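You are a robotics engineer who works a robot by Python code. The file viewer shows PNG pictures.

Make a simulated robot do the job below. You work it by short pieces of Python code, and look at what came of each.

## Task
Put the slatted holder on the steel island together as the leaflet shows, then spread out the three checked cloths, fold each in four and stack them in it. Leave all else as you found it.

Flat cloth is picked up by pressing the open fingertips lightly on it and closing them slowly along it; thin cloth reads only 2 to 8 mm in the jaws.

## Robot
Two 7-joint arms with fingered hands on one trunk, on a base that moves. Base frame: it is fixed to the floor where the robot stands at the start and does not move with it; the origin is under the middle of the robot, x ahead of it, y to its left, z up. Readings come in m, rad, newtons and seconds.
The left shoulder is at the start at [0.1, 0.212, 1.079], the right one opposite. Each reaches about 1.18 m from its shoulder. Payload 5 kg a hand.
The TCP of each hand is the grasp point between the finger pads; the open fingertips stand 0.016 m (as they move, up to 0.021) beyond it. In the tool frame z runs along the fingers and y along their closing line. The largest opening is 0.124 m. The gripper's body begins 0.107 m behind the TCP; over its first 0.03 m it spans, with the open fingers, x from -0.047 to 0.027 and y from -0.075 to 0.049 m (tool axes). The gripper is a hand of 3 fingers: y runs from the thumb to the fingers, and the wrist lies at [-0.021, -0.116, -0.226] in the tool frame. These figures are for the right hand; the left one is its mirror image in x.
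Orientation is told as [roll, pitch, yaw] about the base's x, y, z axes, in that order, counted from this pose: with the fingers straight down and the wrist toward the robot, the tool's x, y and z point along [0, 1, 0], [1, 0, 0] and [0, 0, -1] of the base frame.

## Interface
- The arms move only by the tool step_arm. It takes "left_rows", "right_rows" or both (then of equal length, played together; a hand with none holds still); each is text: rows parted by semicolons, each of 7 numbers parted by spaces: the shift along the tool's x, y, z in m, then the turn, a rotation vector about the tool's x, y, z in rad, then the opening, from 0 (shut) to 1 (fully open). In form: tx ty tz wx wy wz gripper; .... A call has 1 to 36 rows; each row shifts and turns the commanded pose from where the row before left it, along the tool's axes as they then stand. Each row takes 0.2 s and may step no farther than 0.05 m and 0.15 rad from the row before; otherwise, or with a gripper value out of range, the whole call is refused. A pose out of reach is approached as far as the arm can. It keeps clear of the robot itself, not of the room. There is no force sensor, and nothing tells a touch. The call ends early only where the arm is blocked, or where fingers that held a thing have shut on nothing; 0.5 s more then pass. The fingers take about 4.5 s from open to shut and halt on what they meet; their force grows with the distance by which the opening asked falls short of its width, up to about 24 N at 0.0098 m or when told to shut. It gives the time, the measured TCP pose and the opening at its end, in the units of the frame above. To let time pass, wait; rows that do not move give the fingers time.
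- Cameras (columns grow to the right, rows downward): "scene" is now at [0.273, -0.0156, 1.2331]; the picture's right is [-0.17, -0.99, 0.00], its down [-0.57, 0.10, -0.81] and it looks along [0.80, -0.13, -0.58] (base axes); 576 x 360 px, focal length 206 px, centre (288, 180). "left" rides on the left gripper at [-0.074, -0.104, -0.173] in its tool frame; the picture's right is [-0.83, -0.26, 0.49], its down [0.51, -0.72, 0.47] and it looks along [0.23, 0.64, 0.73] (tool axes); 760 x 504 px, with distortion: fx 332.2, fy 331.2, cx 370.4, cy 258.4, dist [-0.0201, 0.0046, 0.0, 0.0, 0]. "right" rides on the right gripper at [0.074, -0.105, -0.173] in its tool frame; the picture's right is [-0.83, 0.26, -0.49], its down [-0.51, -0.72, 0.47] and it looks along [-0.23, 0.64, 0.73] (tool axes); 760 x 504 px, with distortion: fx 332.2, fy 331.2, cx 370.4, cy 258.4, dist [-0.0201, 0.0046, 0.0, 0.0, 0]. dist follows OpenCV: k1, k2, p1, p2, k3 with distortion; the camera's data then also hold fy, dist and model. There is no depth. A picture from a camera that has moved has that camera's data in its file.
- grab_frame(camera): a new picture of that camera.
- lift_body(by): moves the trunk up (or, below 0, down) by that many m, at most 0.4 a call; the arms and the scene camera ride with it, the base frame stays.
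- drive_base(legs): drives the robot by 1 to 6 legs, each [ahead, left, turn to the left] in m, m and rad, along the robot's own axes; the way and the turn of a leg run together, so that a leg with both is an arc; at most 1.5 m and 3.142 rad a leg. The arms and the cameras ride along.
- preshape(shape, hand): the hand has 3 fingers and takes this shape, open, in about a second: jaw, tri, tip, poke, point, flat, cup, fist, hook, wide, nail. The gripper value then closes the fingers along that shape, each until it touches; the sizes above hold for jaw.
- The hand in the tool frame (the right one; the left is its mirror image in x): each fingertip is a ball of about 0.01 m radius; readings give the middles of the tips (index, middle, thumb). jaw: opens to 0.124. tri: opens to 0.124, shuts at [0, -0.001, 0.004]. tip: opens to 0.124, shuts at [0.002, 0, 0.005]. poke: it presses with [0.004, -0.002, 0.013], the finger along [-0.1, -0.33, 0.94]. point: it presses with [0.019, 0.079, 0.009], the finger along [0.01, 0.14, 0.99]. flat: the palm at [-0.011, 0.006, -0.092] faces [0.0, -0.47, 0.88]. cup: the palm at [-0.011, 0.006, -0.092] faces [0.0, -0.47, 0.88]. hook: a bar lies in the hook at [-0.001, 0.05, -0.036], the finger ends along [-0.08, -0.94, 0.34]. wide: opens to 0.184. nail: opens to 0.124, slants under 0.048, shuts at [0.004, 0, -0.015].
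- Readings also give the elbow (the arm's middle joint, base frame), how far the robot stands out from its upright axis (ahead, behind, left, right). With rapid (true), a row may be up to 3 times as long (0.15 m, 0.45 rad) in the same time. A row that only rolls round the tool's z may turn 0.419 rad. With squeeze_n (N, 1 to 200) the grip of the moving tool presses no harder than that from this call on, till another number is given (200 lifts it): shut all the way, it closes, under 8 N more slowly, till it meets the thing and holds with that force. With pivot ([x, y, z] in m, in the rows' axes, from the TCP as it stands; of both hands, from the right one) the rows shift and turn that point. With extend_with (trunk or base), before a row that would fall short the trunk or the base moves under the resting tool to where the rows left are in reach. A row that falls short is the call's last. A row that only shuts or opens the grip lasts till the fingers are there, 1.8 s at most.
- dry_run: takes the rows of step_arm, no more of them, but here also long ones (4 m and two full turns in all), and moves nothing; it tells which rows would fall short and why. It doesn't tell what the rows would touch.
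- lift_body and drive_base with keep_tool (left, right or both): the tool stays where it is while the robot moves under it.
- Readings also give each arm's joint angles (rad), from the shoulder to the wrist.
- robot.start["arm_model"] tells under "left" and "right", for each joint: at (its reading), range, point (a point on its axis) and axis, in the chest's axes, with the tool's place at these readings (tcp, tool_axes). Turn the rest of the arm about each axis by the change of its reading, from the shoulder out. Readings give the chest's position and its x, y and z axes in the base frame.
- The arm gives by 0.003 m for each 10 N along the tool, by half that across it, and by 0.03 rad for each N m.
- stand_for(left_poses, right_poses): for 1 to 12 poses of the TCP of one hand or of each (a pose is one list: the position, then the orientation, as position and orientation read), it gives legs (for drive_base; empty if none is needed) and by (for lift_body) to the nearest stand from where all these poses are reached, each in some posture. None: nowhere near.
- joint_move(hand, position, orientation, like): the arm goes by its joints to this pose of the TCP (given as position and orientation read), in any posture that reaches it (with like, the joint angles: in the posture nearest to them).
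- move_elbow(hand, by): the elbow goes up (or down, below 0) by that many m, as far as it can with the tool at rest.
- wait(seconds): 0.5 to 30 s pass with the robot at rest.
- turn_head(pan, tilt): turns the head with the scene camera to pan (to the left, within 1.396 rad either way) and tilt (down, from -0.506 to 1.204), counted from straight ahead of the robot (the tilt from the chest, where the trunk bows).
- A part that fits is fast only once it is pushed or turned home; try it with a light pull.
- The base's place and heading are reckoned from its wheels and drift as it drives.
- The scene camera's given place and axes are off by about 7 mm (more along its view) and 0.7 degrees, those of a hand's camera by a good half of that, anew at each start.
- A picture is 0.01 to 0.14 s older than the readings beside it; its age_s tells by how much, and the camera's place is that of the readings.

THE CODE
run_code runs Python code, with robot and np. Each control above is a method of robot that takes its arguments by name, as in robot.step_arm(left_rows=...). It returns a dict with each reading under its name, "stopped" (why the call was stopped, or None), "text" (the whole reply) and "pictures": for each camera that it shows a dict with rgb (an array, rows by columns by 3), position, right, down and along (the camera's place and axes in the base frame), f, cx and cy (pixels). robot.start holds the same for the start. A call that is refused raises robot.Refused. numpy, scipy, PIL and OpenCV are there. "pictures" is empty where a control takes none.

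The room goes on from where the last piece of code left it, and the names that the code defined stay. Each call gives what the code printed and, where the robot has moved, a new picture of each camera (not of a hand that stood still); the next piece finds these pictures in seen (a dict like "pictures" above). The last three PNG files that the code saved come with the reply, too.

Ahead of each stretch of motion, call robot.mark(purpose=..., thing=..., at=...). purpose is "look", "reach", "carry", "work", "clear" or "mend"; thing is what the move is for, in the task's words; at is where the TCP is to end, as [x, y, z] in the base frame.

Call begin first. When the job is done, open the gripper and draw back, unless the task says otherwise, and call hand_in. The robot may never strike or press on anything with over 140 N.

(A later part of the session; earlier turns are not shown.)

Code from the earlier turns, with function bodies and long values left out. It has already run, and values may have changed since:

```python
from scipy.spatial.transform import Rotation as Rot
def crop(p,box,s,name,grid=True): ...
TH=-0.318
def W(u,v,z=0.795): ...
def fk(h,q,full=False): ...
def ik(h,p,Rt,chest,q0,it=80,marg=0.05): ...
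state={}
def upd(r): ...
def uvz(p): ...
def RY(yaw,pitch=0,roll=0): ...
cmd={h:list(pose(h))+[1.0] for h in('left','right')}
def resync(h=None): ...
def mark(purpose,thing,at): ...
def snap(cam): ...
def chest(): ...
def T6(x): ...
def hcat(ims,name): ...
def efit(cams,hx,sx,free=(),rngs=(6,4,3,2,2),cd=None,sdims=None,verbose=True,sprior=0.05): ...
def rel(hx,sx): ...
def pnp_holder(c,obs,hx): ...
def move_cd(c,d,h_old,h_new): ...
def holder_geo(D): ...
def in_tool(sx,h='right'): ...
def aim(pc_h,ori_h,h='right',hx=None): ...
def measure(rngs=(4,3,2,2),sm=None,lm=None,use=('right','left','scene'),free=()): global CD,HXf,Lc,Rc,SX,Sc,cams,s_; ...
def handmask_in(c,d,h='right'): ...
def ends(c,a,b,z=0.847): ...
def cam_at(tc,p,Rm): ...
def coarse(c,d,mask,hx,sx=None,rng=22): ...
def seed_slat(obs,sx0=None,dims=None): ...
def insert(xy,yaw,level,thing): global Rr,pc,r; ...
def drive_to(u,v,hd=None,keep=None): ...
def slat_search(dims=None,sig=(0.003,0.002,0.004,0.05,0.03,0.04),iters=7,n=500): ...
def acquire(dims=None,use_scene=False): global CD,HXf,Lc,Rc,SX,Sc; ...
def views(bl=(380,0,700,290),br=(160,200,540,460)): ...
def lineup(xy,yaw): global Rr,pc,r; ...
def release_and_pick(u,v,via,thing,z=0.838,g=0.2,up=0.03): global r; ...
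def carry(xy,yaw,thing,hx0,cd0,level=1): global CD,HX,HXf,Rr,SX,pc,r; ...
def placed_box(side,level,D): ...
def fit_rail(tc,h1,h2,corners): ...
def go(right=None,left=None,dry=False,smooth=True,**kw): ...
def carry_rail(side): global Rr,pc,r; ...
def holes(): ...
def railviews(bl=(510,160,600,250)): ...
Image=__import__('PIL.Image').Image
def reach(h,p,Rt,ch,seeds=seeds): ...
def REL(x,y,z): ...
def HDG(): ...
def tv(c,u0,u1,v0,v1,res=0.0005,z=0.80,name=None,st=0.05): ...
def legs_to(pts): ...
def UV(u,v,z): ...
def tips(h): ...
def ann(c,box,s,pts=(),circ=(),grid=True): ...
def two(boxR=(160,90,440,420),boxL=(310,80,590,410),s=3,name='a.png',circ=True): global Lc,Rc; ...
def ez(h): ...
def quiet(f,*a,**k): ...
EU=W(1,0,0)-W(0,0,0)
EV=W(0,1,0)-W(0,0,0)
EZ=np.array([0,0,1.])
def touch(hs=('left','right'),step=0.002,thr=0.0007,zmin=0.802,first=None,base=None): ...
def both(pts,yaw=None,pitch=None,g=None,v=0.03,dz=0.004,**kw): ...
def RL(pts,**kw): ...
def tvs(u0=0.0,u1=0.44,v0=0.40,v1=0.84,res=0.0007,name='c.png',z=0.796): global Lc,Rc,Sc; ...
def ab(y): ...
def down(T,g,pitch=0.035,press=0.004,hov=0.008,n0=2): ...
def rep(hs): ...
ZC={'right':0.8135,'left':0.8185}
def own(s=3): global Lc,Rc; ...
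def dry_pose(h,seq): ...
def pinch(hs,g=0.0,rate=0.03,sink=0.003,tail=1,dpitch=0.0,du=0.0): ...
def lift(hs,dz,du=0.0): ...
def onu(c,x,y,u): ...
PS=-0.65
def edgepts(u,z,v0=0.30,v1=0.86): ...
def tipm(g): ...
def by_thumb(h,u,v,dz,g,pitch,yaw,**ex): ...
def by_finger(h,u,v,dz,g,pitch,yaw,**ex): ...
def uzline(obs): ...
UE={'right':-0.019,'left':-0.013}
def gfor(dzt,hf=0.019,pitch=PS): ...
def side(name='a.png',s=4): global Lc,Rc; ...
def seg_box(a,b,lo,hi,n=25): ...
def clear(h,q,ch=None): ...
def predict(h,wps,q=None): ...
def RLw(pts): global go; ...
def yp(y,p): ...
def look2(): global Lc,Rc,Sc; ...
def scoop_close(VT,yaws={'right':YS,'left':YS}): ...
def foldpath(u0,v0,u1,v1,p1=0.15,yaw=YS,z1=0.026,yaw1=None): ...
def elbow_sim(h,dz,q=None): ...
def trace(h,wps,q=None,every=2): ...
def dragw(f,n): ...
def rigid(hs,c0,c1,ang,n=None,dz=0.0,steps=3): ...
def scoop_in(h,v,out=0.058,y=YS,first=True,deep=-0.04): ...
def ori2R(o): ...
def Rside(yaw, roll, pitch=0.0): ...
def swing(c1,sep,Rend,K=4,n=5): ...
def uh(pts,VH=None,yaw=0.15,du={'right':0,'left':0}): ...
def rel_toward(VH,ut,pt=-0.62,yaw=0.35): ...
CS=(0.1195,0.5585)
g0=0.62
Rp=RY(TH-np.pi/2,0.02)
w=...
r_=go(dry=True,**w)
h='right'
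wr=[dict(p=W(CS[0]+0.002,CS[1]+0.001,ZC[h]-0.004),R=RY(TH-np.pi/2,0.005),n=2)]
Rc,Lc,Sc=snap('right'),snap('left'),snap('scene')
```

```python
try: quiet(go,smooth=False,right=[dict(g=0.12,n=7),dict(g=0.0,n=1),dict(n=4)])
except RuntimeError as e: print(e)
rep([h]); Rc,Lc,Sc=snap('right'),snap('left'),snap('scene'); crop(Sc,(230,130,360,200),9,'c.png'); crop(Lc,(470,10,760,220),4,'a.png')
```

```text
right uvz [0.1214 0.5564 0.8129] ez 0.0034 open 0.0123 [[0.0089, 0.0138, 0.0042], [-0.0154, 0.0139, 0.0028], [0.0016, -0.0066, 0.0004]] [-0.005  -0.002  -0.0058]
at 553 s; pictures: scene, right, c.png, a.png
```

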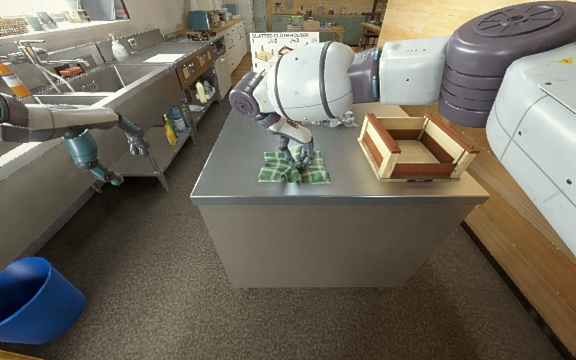

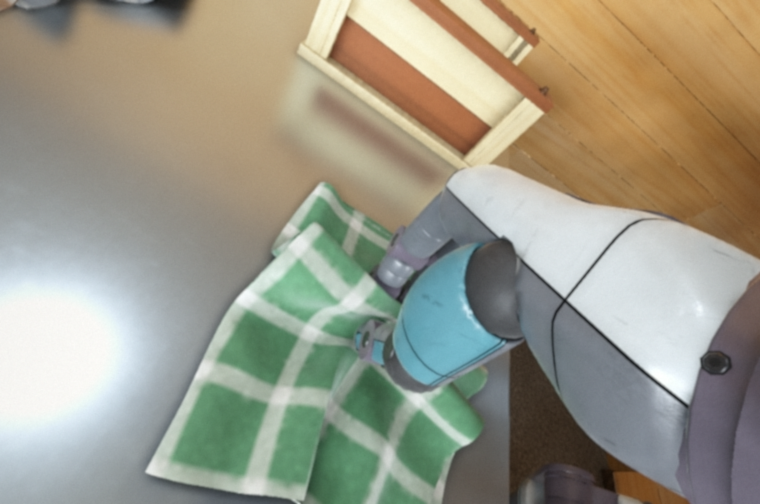

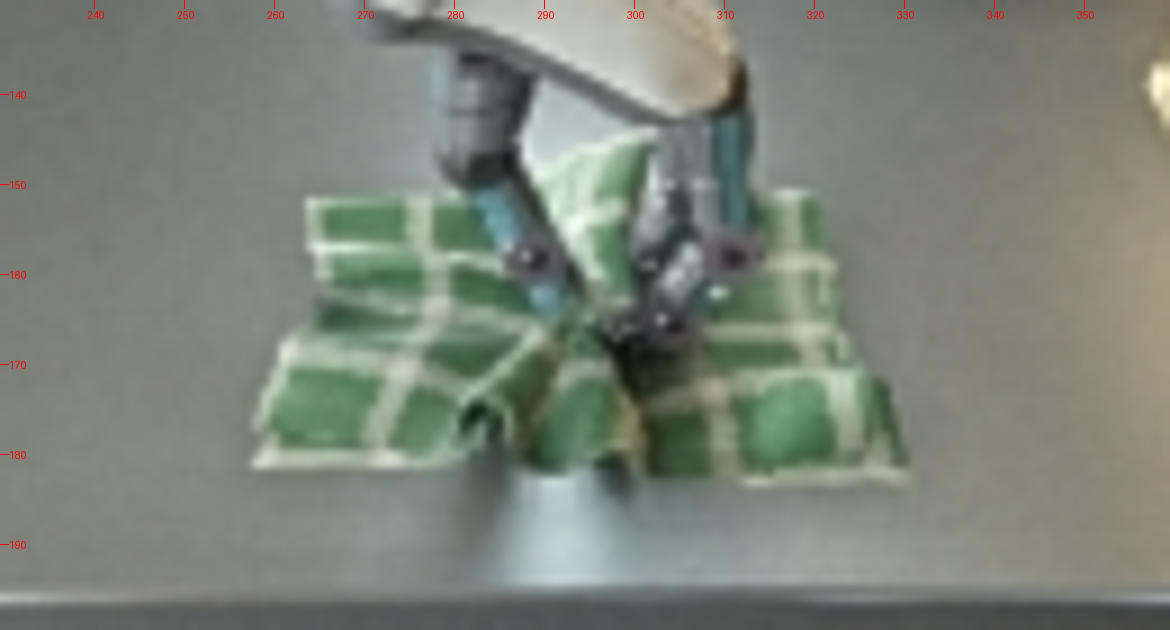

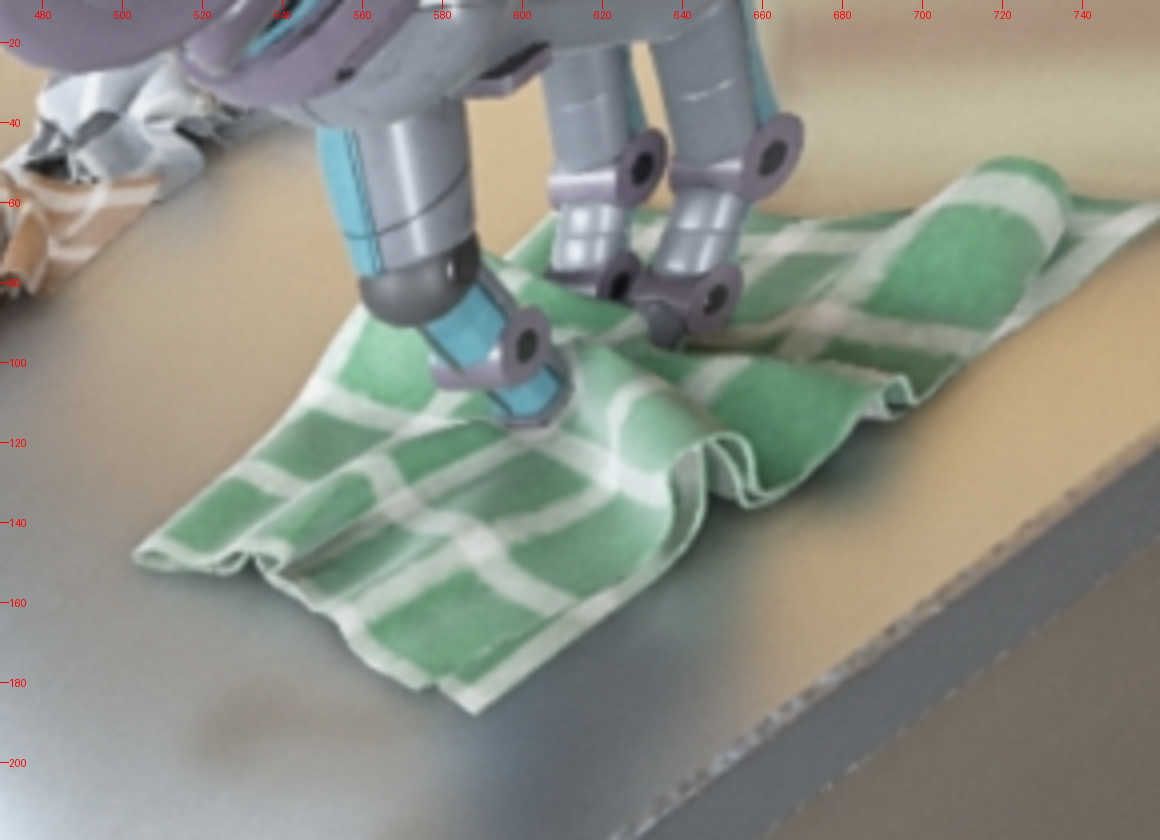

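```python
mark('mend','green checked cloth',cmd[h][0])
try: quiet(go,smooth=False,right=[dict(g=0.16,n=1),dict(n=1),dict(g=0.66,n=13),dict(n=1)])
except RuntimeError as e: print(e)
rep([h]); Rc,Lc,Sc=snap('right'),snap('left'),snap('scene'); crop(Sc,(230,130,360,200),9,'c.png'); crop(Lc,(470,10,760,220),4,'a.png')
```

```text
right uvz [0.1212 0.5567 0.8143] ez 0.0048 open 0.0697 [[0.0087, 0.0427, 0.0047], [-0.0156, 0.0487, 0.0049], [-0.0001, -0.0401, 0.004]] [-0.005  -0.002  -0.0058]
at 559 s; pictures: scene, right, c.png, a.png
```

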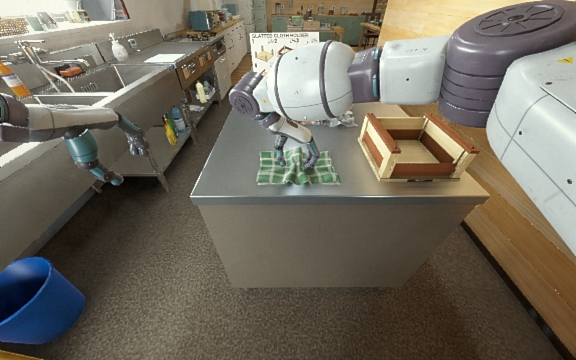

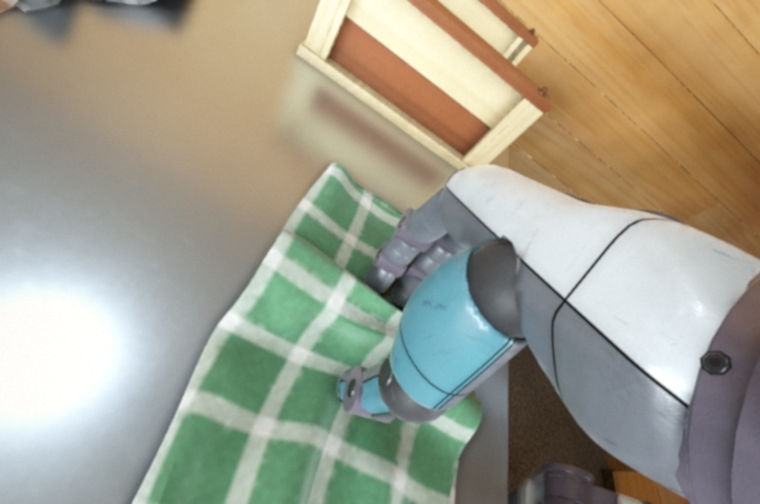

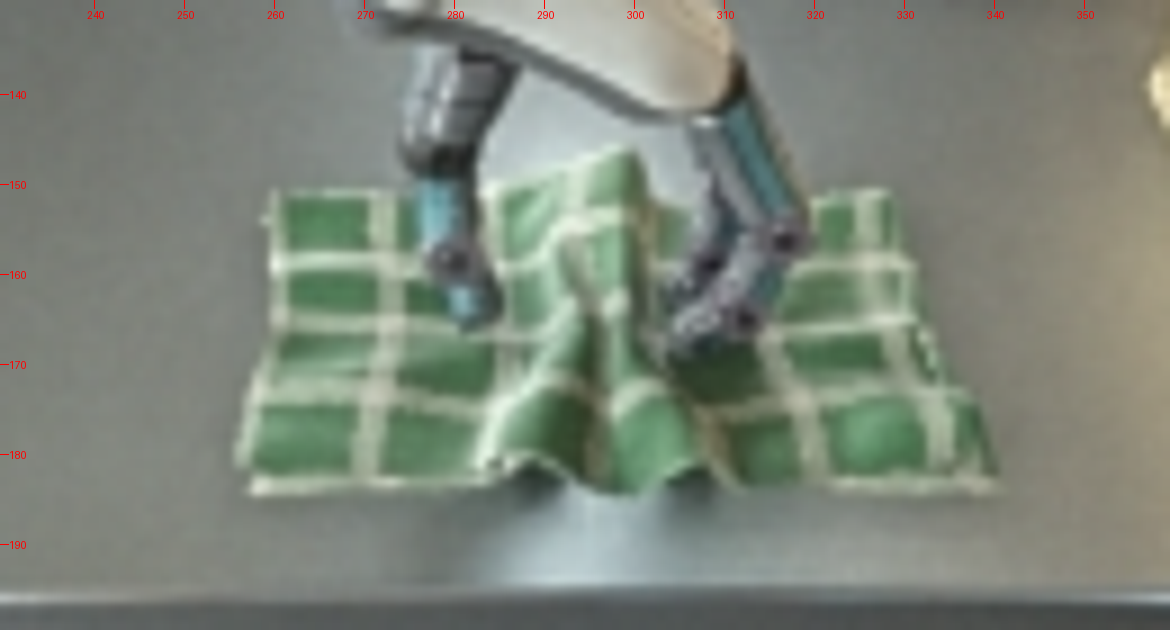

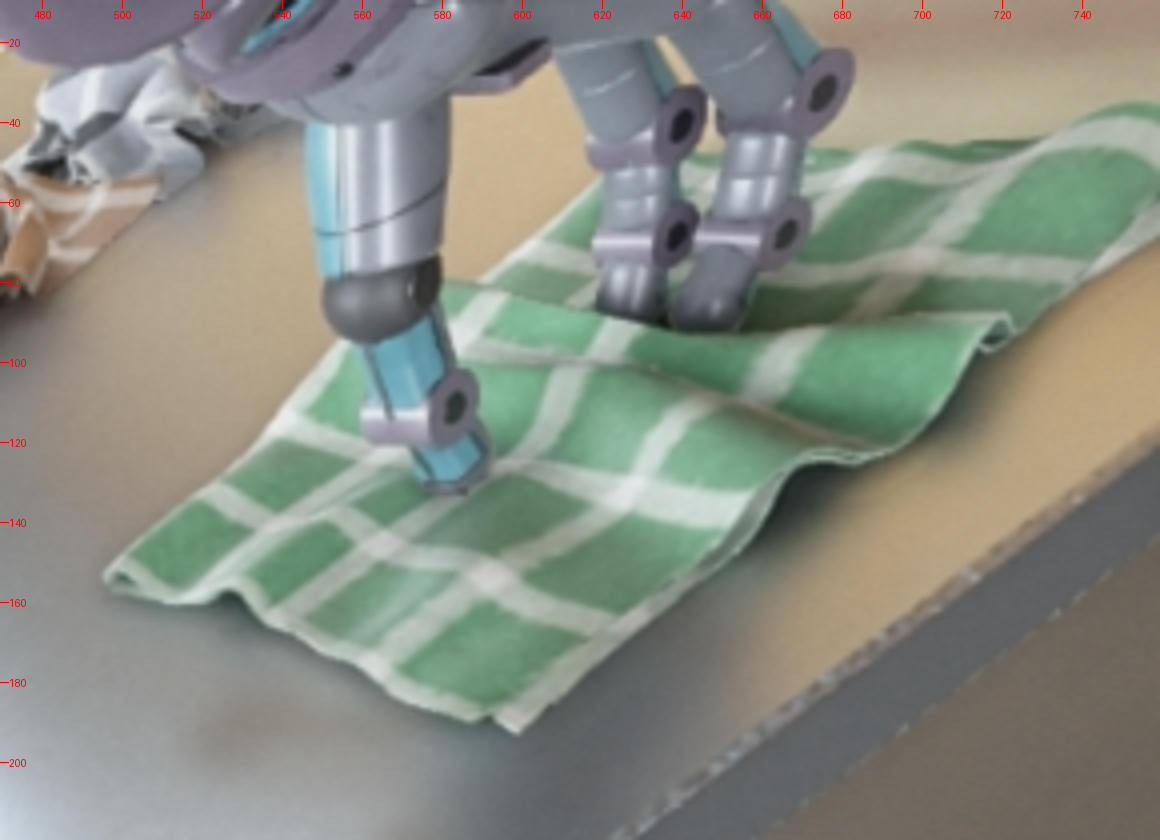

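```python
try: quiet(go,smooth=False,right=[dict(p=cmd[h][0]+0.002*EZ,g=0.95,n=7),dict(n=2)])
except RuntimeError as e: print(e)
rep([h]); Rc,Lc,Sc=snap('right'),snap('left'),snap('scene'); crop(Sc,(230,130,360,200),9,'c.png'); crop(Lc,(470,10,760,220),4,'a.png')
tvs(0.0,0.3,0.38,0.74,0.0007,name='b.png',z=0.803)
```

```text
right uvz [0.1211 0.5569 0.8135] ez 0.0020 open 0.1167 [[0.0084, 0.065, 0.0051], [-0.015, 0.0715, 0.0041], [-0.0001, -0.0673, 0.0044]] [-0.01   -0.002  -0.0058]
at 562 s; pictures: scene, right, c.png, a.png, b.png
```

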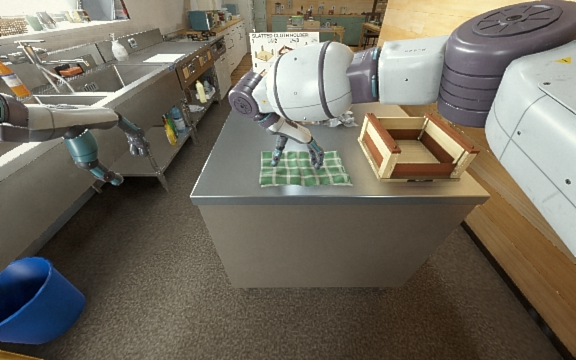

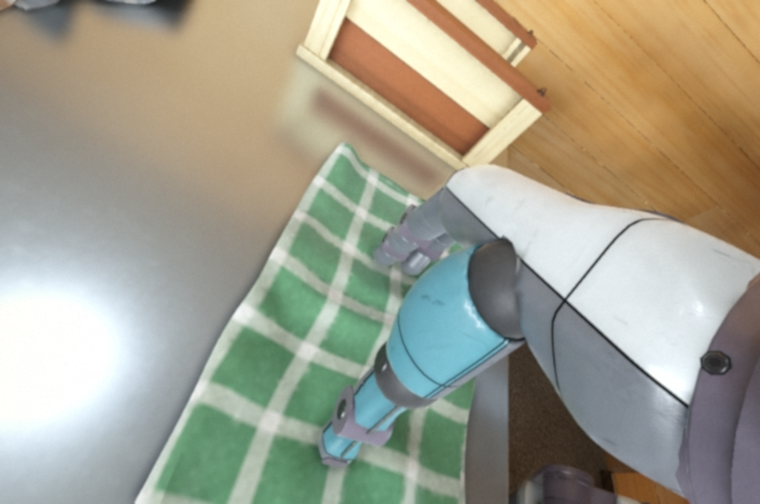

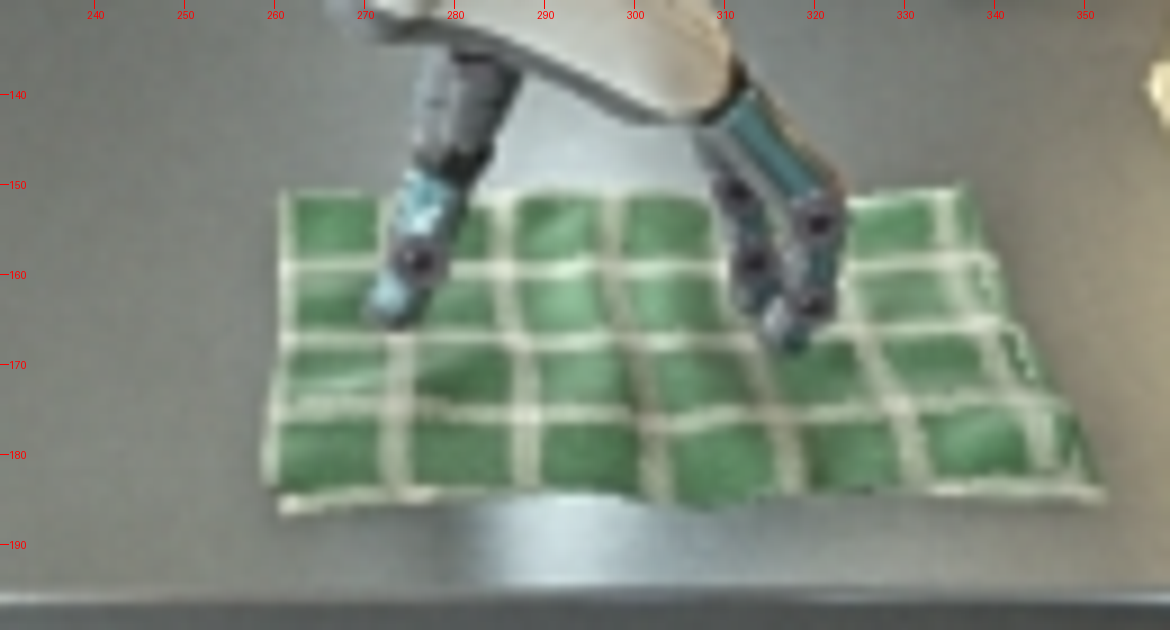

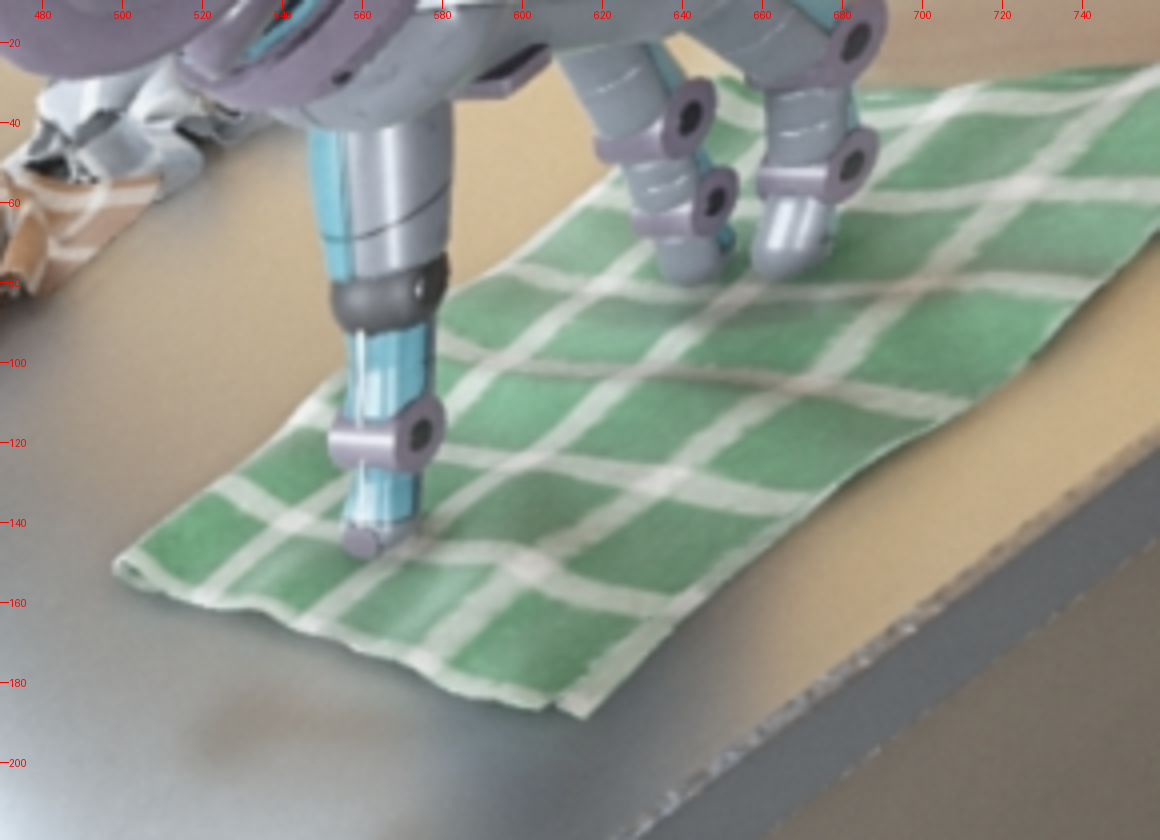

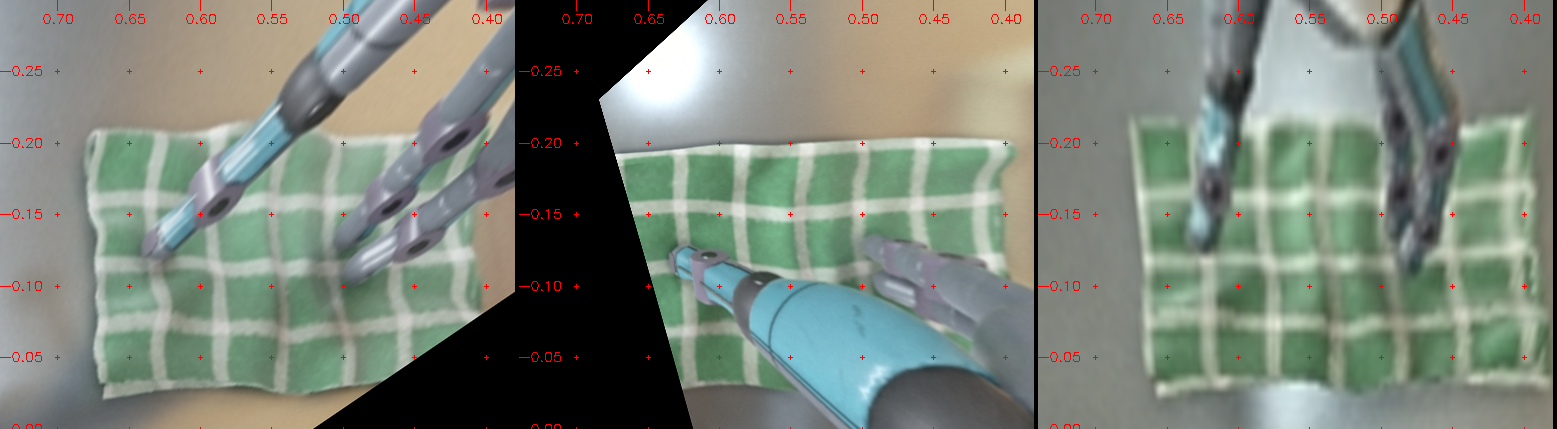

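```python
def slide(h,c0,pts,p0=None,R0_=None):
    """carry the point c0 (uv) of the pressed cloth through pts=[(u,v,angle,n)]"""
    p=uvz(cmd[h][0] if p0 is None else p0); Rm=cmd[h][1] if R0_ is None else R0_; out=[]
    for u,v,a,n in pts:
        M=np.array([[np.cos(a),-np.sin(a)],[np.sin(a),np.cos(a)]]); c=np.array([u,v])+M@(p[:2]-np.array(c0))
        out.append(dict(p=W(*c,p[2]),R=Rot.from_rotvec([0,0,a]).as_matrix()@Rm,n=n))
    return out
pp=W(*uvz(cmd[h][0])[:2],ZC[h]-0.003); Rp=RY(TH-np.pi/2,-0.008)
wr=[dict(p=pp,R=Rp,n=1)]+slide(h,(0.116,0.530),[(0.128,0.54,0.4,4),(0.136,0.55,0.8,4),(0.132,0.56,1.2,4),(0.118,0.565,1.54,4)],pp,Rp)
predict(h,wr); r_=go(dry=True,right=wr)
if 'every row' in r_['text']:
    mark('work','green checked cloth',wr[-1]['p'])
    quiet(go,right=wr); rep([h]); tvs(-0.08,0.3,0.40,0.72,0.0007,name='b.png',z=0.803)
```

```text
right pred clear holder/table [0.171 0.144] end elbow [-0.1733  0.166   1.1942] q [ 2.5159  0.4912 -2.0407  1.8915 -2.1144  1.1269 -1.5122] e 0.0000
17 every row is in reach
right uvz [0.088  0.5688 0.8127] ez 0.0022 open 0.1172 [[0.0092, 0.0663, 0.0047], [-0.016, 0.0699, 0.0051], [0.0007, -0.0697, 0.0037]] [ 0.003  -0.007  -0.0048]
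at 566 s; pictures: scene, right, b.png
```

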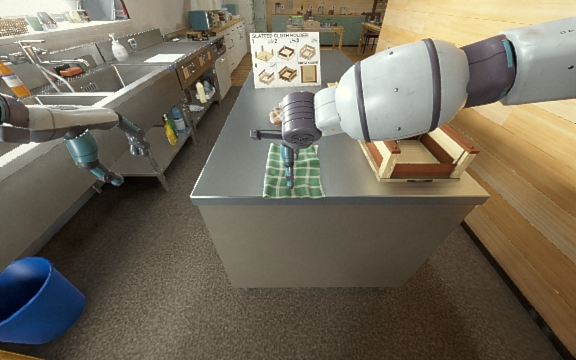

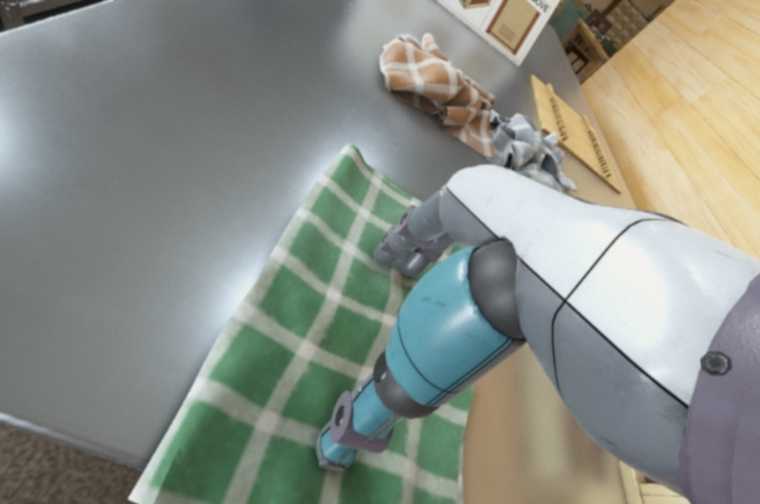

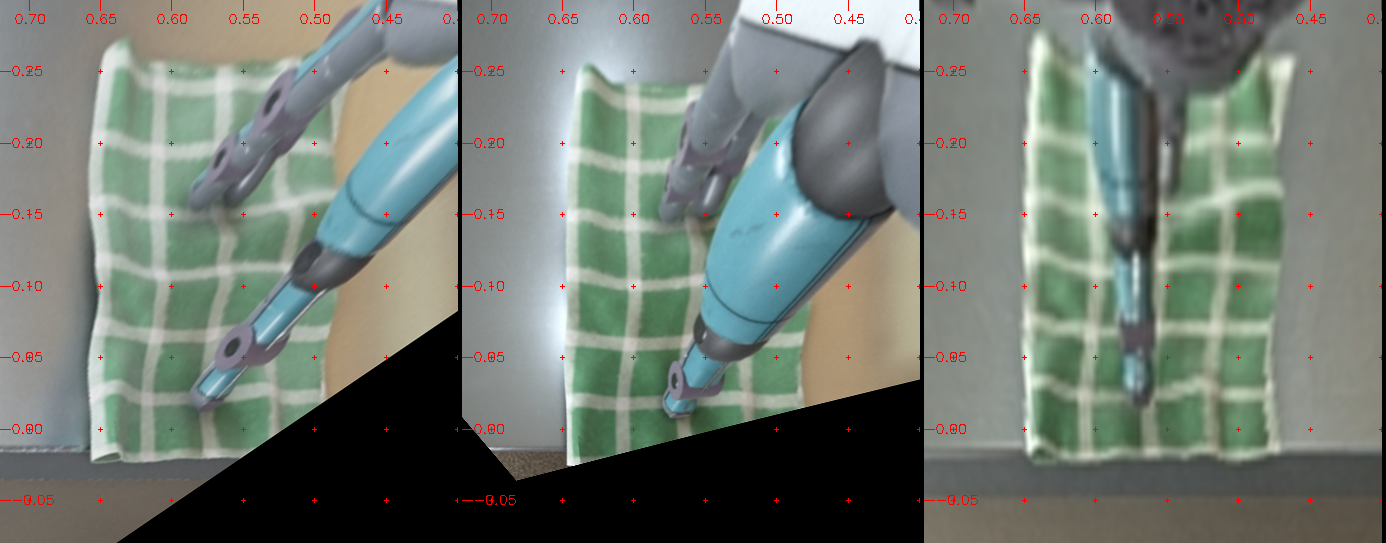

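```python
VT={'right':0.496,'left':0.634}
YW={'right':0.36,'left':0.22}
def scoop_path(h,v,y,out=0.056,deep=-0.038,hf=0.03,pt=PS):
    ue=UE[h]; s=1 if h=='right' else -1; vo=v-s*0.012; g1=gfor(deep,hf,pt)
    w=[by_thumb(h,ue-out,vo,0.022,g1,-0.3,y,n=5),by_thumb(h,ue-out+0.003,vo,deep+0.004,g1,pt,y,n=5),by_thumb(h,ue-0.0145,v,deep,g1,pt,y,n=4)]
    w+=[by_thumb(h,ue-0.0135,v,dz,gfor(dz,hf,pt),pt,y,n=3) for dz in(-0.027,-0.016)]
    return w
p_=cmd['right'][0]-0.017*EU
w={'right':[dict(p=p_,n=3),dict(p=p_+0.03*EZ,n=3)]+scoop_path('right',VT['right'],YW['right']),
   'left':[dict(p=W(-0.06,0.78,0.90),R=RY(TH-0.22,-0.3),g=0.75,n=6)]+scoop_path('left',VT['left'],YW['left'])}
for h in w: predict(h,w[h])
r_=go(dry=True,smooth=False,**w)
```

```text
right pred clear holder/table [0.165 0.108] end elbow [-0.4877  0.2238  0.6321] q [ 0.7972  0.3163 -0.2562  2.3305 -2.8423  1.0704 -2.982 ] e 0.0125
left pred clear holder/table [0.382 0.123] end elbow [-0.3155  1.1288  0.8885] q [ 1.581   0.8659 -1.3159  2.3582 -0.1165 -1.2447  1.3556] e 0.0000
26 right hand would fall short: row 14, 15, 16 (row 14: joint 5 at its end (1 is at the shoulder); short by 0.006 m and 0.052 rad; another posture of the arm reaches the last pose; with extend_with the robot looks for a place from which the rows are in reach)
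left fingertips at the last pose, as now bent (base frame): [[0.86, 0.37, 0.83], [0.873, 0.391, 0.83], [0.808, 0.411, 0.783]]
right fingertips at the last pose, as now bent (base frame): [[0.852, 0.285, 0.842], [0.856, 0.261, 0.845], [0.742, 0.271, 0.762]]
at 566 s; pictures: scene
```

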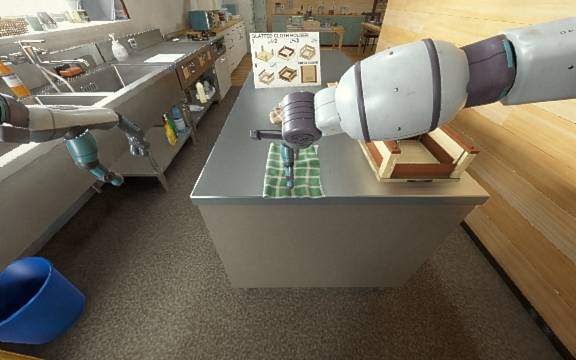

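```python
h='right'
import io,contextlib
for yw,pt in((0.7,-0.5),(0.9,-0.5),(1.0,-0.4),(1.1,-0.3),(0.9,-0.7),(1.1,-0.5)):
    wr=[dict(p=p_,n=3),dict(p=p_+0.03*EZ,n=3),dict(p=W(-0.03,0.50,0.90),R=RY(TH+yw,pt),g=0.78)]
    print(yw,pt,end=' '); predict(h,wr)
```

```text
0.7 -0.5 right pred clear holder/table [0.173 0.144] end elbow [-0.3518 -0.043   1.1534] q [ 2.5775  1.0769 -2.0872  2.3566 -2.7402  0.531  -1.7995] e 0.0001
0.9 -0.5 right pred clear holder/table [0.15  0.144] end elbow [-0.3584 -0.0435  1.1698] q [ 2.6587  1.0756 -2.1855  2.2713 -2.5258  0.2474 -2.0806] e 0.0001
1.0 -0.4 right pred clear holder/table [0.144 0.144] end elbow [-0.3433 -0.0077  1.2485] q [ 2.8927  0.9349 -2.4374  2.2083 -2.0174  0.0947 -2.503 ] e 0.0002
1.1 -0.3 right pred clear holder/table [0.147 0.144] end elbow [-0.3318 -0.0077  1.2302] q [ 2.8094  0.942  -2.2923  2.188  -1.5708  0.2603 -2.982 ] e 0.0178
0.9 -0.7 right pred clear holder/table [0.141 0.144] end elbow [-0.3889 -0.0692  1.0634] q [ 2.1639  1.1989 -1.7266  2.2881 -2.8423  0.2141 -1.9769] e 0.0002
1.1 -0.5 right pred clear holder/table [0.124 0.144] end elbow [-0.344  -0.0075  1.2498] q [ 2.903   0.9301 -2.5146  2.1719 -2.2515 -0.1117 -2.3482] e 0.0001
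at 566 s; pictures: none, as the robot has not moved
```

```python
wr=[dict(p=p_,n=3),dict(p=p_+0.03*EZ,n=3),dict(p=W(-0.03,0.50,0.90),R=RY(TH+0.95,-0.5),g=0.78,n=9)]
r_=go(dry=True,right=wr,smooth=False)
if 'every row' in r_['text']:
    quiet(go,right=wr,smooth=False); rep([h])
qr=np.array(state['right_joint angles']); print(qr,uvz(np.array(state['right_elbow'])))
tgt=scoop_path('right',VT['right'],0.3)[0]; tgt['p']=tgt['p']+0.04*EZ
qb,e,el=ik('right',tgt['p'],tgt['R'],chest(),np.array([1.8,1.0,-1.4,2.3,0.2,-1.1,1.2]),marg=0.03); print(qb,e,uvz(el))
cp,cR=chest()
for f in np.linspace(0,1,11):
    q=qr*(1-f)+qb*f; p,Rt=fk('right',q); print(round(f,1),uvz(cR@p+cp).round(3),(np.array([EU,EV,EZ])@cR@Rt[:,2]).round(2),clear('right',q))
```

```text
16 every row is in reach
right uvz [-0.0297  0.4964  0.8983] ez -0.0017 open 0.0954 [[0.009, 0.0577, 0.0056], [-0.0148, 0.0579, 0.0044], [0.0, -0.0595, 0.0042]] [ 0.006   0.0008 -0.0088]
[ 2.625  1.096 -2.142  2.244 -2.175  0.204 -2.468] [-0.3619 -0.0478  1.1579]
[ 1.9581  0.9288 -1.3322  2.3511  0.6336 -1.2757  1.1741] 2.103360577217467e-05 [-0.2876  0.0018  1.0063]
0.0 [-0.03   0.496  0.897] [ 0.27  0.39 -0.88] [np.float64(0.14), np.float64(0.189)]
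0.1 [-0.072  0.559  0.951] [-0.07  0.74 -0.67] [np.float64(0.154), np.float64(0.2)]
0.2 [-0.086  0.595  1.025] [-0.25  0.94 -0.22] [np.float64(0.16), np.float64(0.207)]
0.3 [-0.07   0.6    1.096] [-0.18  0.94  0.3 ] [np.float64(0.167), np.float64(0.21)]
0.4 [-0.029  0.58   1.141] [0.11 0.73 0.68] [np.float64(0.175), np.float64(0.213)]
0.5 [0.019 0.547 1.148] [0.5  0.4  0.77] [np.float64(0.184), np.float64(0.217)]
0.6 [0.06  0.515 1.116] [0.83 0.08 0.55] [np.float64(0.19), np.float64(0.221)]
0.7 [0.078 0.493 1.059] [ 0.99 -0.13  0.1 ] [np.float64(0.196), np.float64(0.226)]
0.8 [0.07  0.486 0.991] [ 0.9  -0.18 -0.39] [np.float64(0.2), np.float64(0.223)]
0.9 [0.037 0.49  0.928] [ 0.63 -0.09 -0.77] [np.float64(0.202), np.float64(0.216)]
1.0 [-0.014  0.5    0.879] [ 0.28  0.09 -0.96] [np.float64(0.205), np.float64(0.212)]
at 569 s; pictures: scene, right
```

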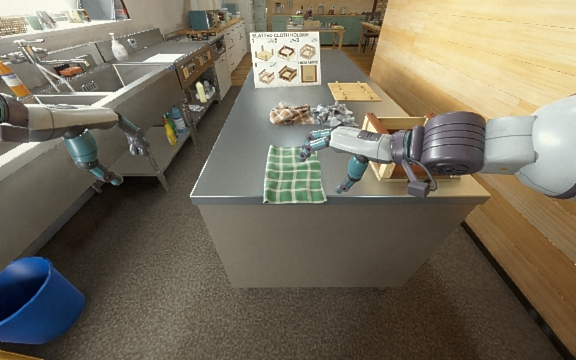

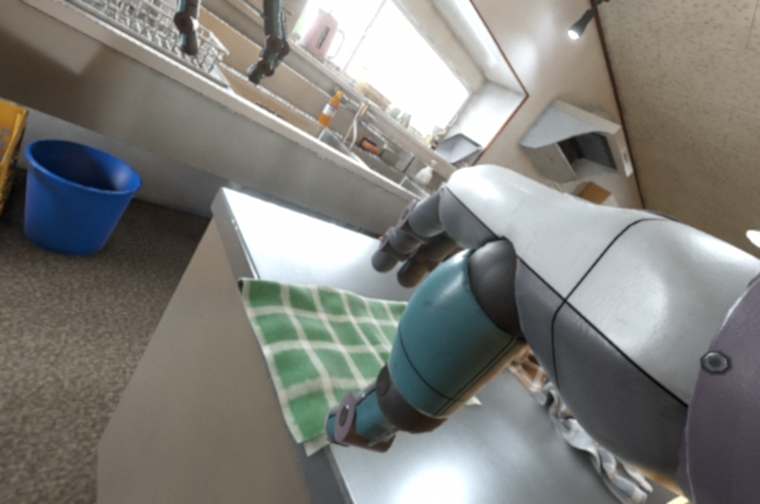

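```python
like=qr.copy(); like[4]+=np.pi; like[5]*=-1; like[6]+=np.pi
Pt=W(-0.035,0.495,0.905); ori=[0,-0.5,TH+0.9]
qb,e,el=ik('right',Pt,ori2R(ori),chest(),like,marg=0.03); print(qb,e,uvz(el))
for f in np.linspace(0,1,11):
    q=qr*(1-f)+qb*f; p,Rt=fk('right',q); P=cR@p+cp; Rw=cR@Rt
    print(round(f,1),uvz(P).round(3),[round(float((P+Rw@np.array(t))[2]),3) for t in([0,0.058,0.005],[0,-0.06,0.004],[0.074,-0.105,-0.173])],clear('right',q))
mark('mend','green checked cloth',Pt)
try:
    r_=upd(robot.joint_move(hand='right',position=[float(a) for a in Pt],orientation=[float(a) for a in ori],like=[float(a) for a in qb])); resync('right')
except Exception as e: print('refused',e)
print(np.array(state['right_joint angles']),uvz(np.array(state['right_elbow']))); rep(['right'])
```

```text
[ 2.536   1.1351 -2.0183  2.2856  0.8586 -0.3039  0.785 ] 7.268232254794731e-05 [-0.3703 -0.0558  1.1359]
0.0 [-0.03   0.496  0.897] [0.92, 0.865, 1.0] [np.float64(0.14), np.float64(0.189)]
0.1 [-0.06   0.526  0.923] [0.939, 0.9, 1.059] [np.float64(0.146), np.float64(0.193)]
0.2 [-0.069  0.547  0.963] [0.96, 0.963, 1.106] [np.float64(0.151), np.float64(0.197)]
0.3 [-0.057  0.553  1.003] [0.977, 1.03, 1.121] [np.float64(0.154), np.float64(0.201)]
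0.4 [-0.029  0.545  1.03 ] [0.985, 1.079, 1.101] [np.float64(0.156), np.float64(0.205)]
0.5 [0.002 0.526 1.035] [0.984, 1.091, 1.052] [np.float64(0.158), np.float64(0.207)]
0.6 [0.027 0.504 1.017] [0.977, 1.063, 0.995] [np.float64(0.159), np.float64(0.208)]
0.7 [0.035 0.487 0.985] [0.965, 1.006, 0.952] [np.float64(0.158), np.float64(0.207)]
0.8 [0.024 0.48  0.949] [0.952, 0.942, 0.939] [np.float64(0.156), np.float64(0.206)]
0.9 [-0.002  0.483  0.92 ] [0.94, 0.892, 0.961] [np.float64(0.155), np.float64(0.203)]
1.0 [-0.035  0.495  0.905] [0.928, 0.873, 1.007] [np.float64(0.155), np.float64(0.201)]
[ 2.541  1.131 -2.035  2.285  0.829 -0.298  0.812] [-0.3702 -0.0554  1.1411]
right uvz [-0.0357  0.4944  0.9053] ez 0.0000 open 0.0952 [[0.009, 0.0577, 0.0056], [-0.0148, 0.0579, 0.0044], [0.0, -0.0595, 0.0042]] [0. 0. 0.]
at 575 s; pictures: scene, right
```

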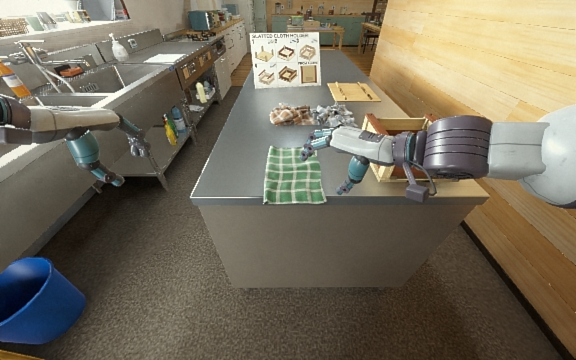

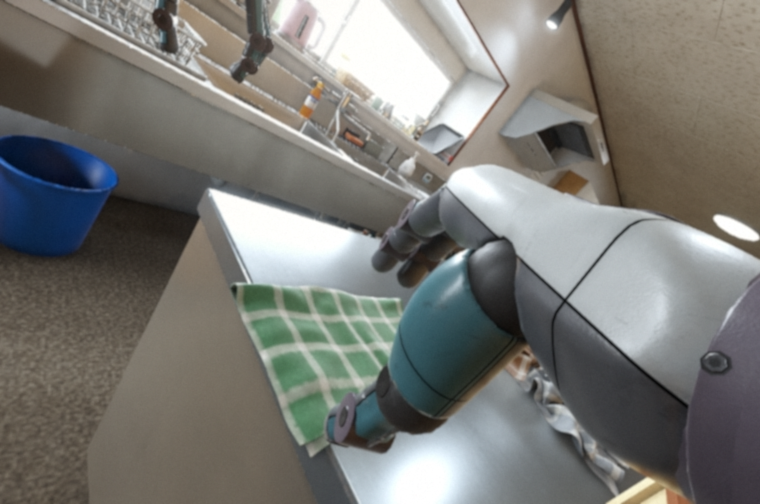

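```python
tvs(-0.08,0.34,0.40,0.75,0.0007,'c.png')
Image.fromarray(Sc['rgb']).resize((1152,720),Image.BICUBIC).save('a.png')
hcat([Lc['rgb'],Rc['rgb']],'b.png')
```

```text
at 575 s; pictures: c.png, a.png, b.png
```

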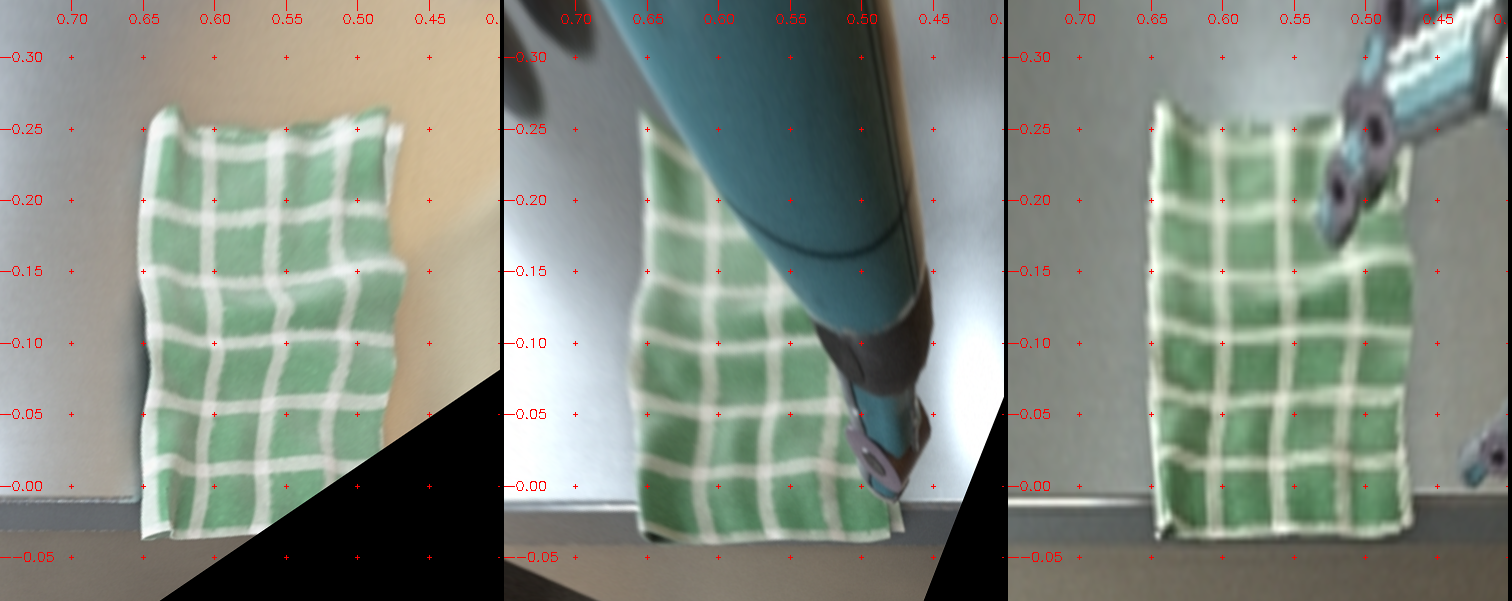

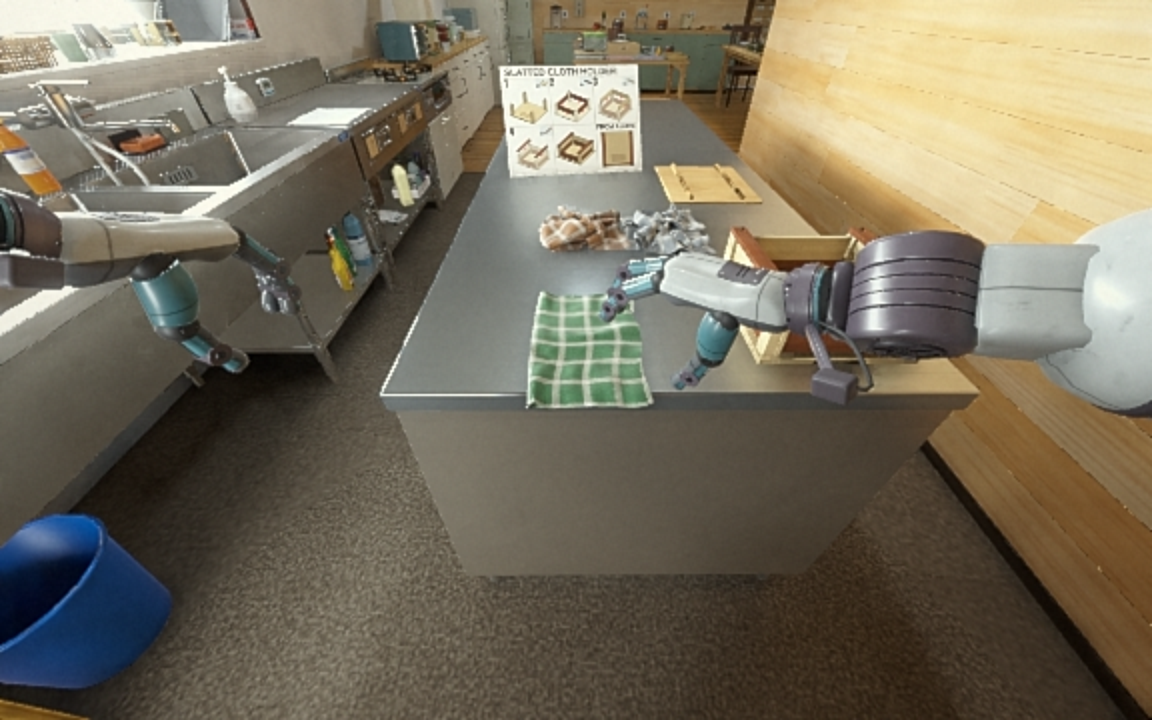

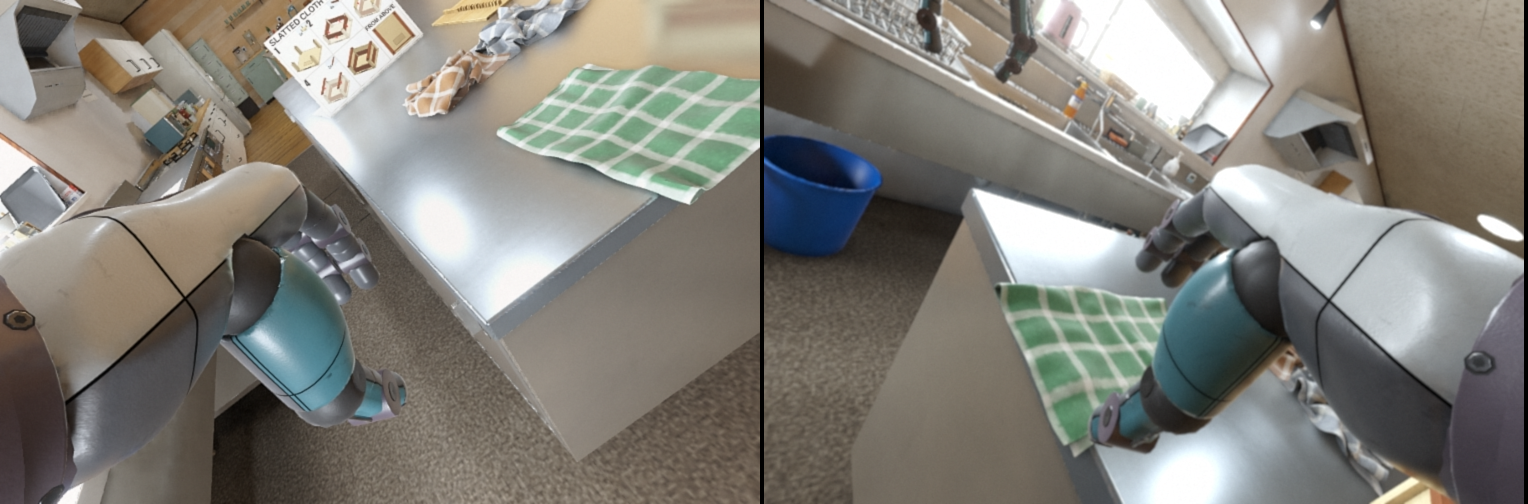

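```python
def RP(h,pitch,rho=0.0,yaw=0.0):
    s=1 if h=='right' else -1
    return RY(TH+s*yaw,pitch)@Rot.from_rotvec([0,s*rho,0]).as_matrix()
hcat([ann(Lc,(480,40,760,230),4),ann(Rc,(220,260,420,470),4)],'a.png')
crop(Sc,(250,135,340,215),10,'b.png')
VT={'right':0.496,'left':0.632}
wS={h:scoop_path(h,VT[h],0.35) for h in VT}
wS['right'][0]['n']=9; wS['left'][0]['n']=9
for h in VT:
    print(h,[uvz(t) for t in tips(h)], [ (uvz(w['p']).round(3),round(w['g'],2)) for w in wS[h]])
try:
    go(dry=True,**wS)
except Exception as e: print(e)
predict('right',wS['right']); predict('left',wS['left'])
```

```text
right [array([-0.0095,  0.5418,  0.928 ]), array([0.0089, 0.5266, 0.9292]), array([-0.0669,  0.4551,  0.8731])] [(array([-0.015,  0.503,  0.839]), np.float64(0.77)), (array([-0.021,  0.499,  0.801]), np.float64(0.77)), (array([0.017, 0.511, 0.797]), np.float64(0.77)), (array([0.012, 0.509, 0.802]), np.float64(0.62)), (array([0.005, 0.506, 0.808]), np.float64(0.47))]
left [array([-0.0227,  0.9157,  0.9522]), array([-0.0179,  0.9401,  0.9527]), array([-0.0987,  0.9398,  0.9392])] [(array([-0.018,  0.625,  0.843]), np.float64(0.77)), (array([-0.025,  0.629,  0.804]), np.float64(0.77)), (array([0.014, 0.617, 0.8  ]), np.float64(0.77)), (array([0.008, 0.619, 0.806]), np.float64(0.62)), (array([0.001, 0.622, 0.811]), np.float64(0.47))]
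24 every row is in reach
right pred clear holder/table [0.159 0.112] end elbow [-0.3013 -0.0112  1.0224] q [ 2.0452  0.9693 -1.8308  2.3397 -0.1499 -1.0349  1.6587] e 0.0000
left pred clear holder/table [0.391 0.117] end elbow [-0.3353  1.1427  0.887 ] q [ 1.5303  0.9065 -1.2496  2.3449 -0.0637 -1.06    1.276 ] e 0.0000
at 575 s; pictures: scene, a.png, b.png
```

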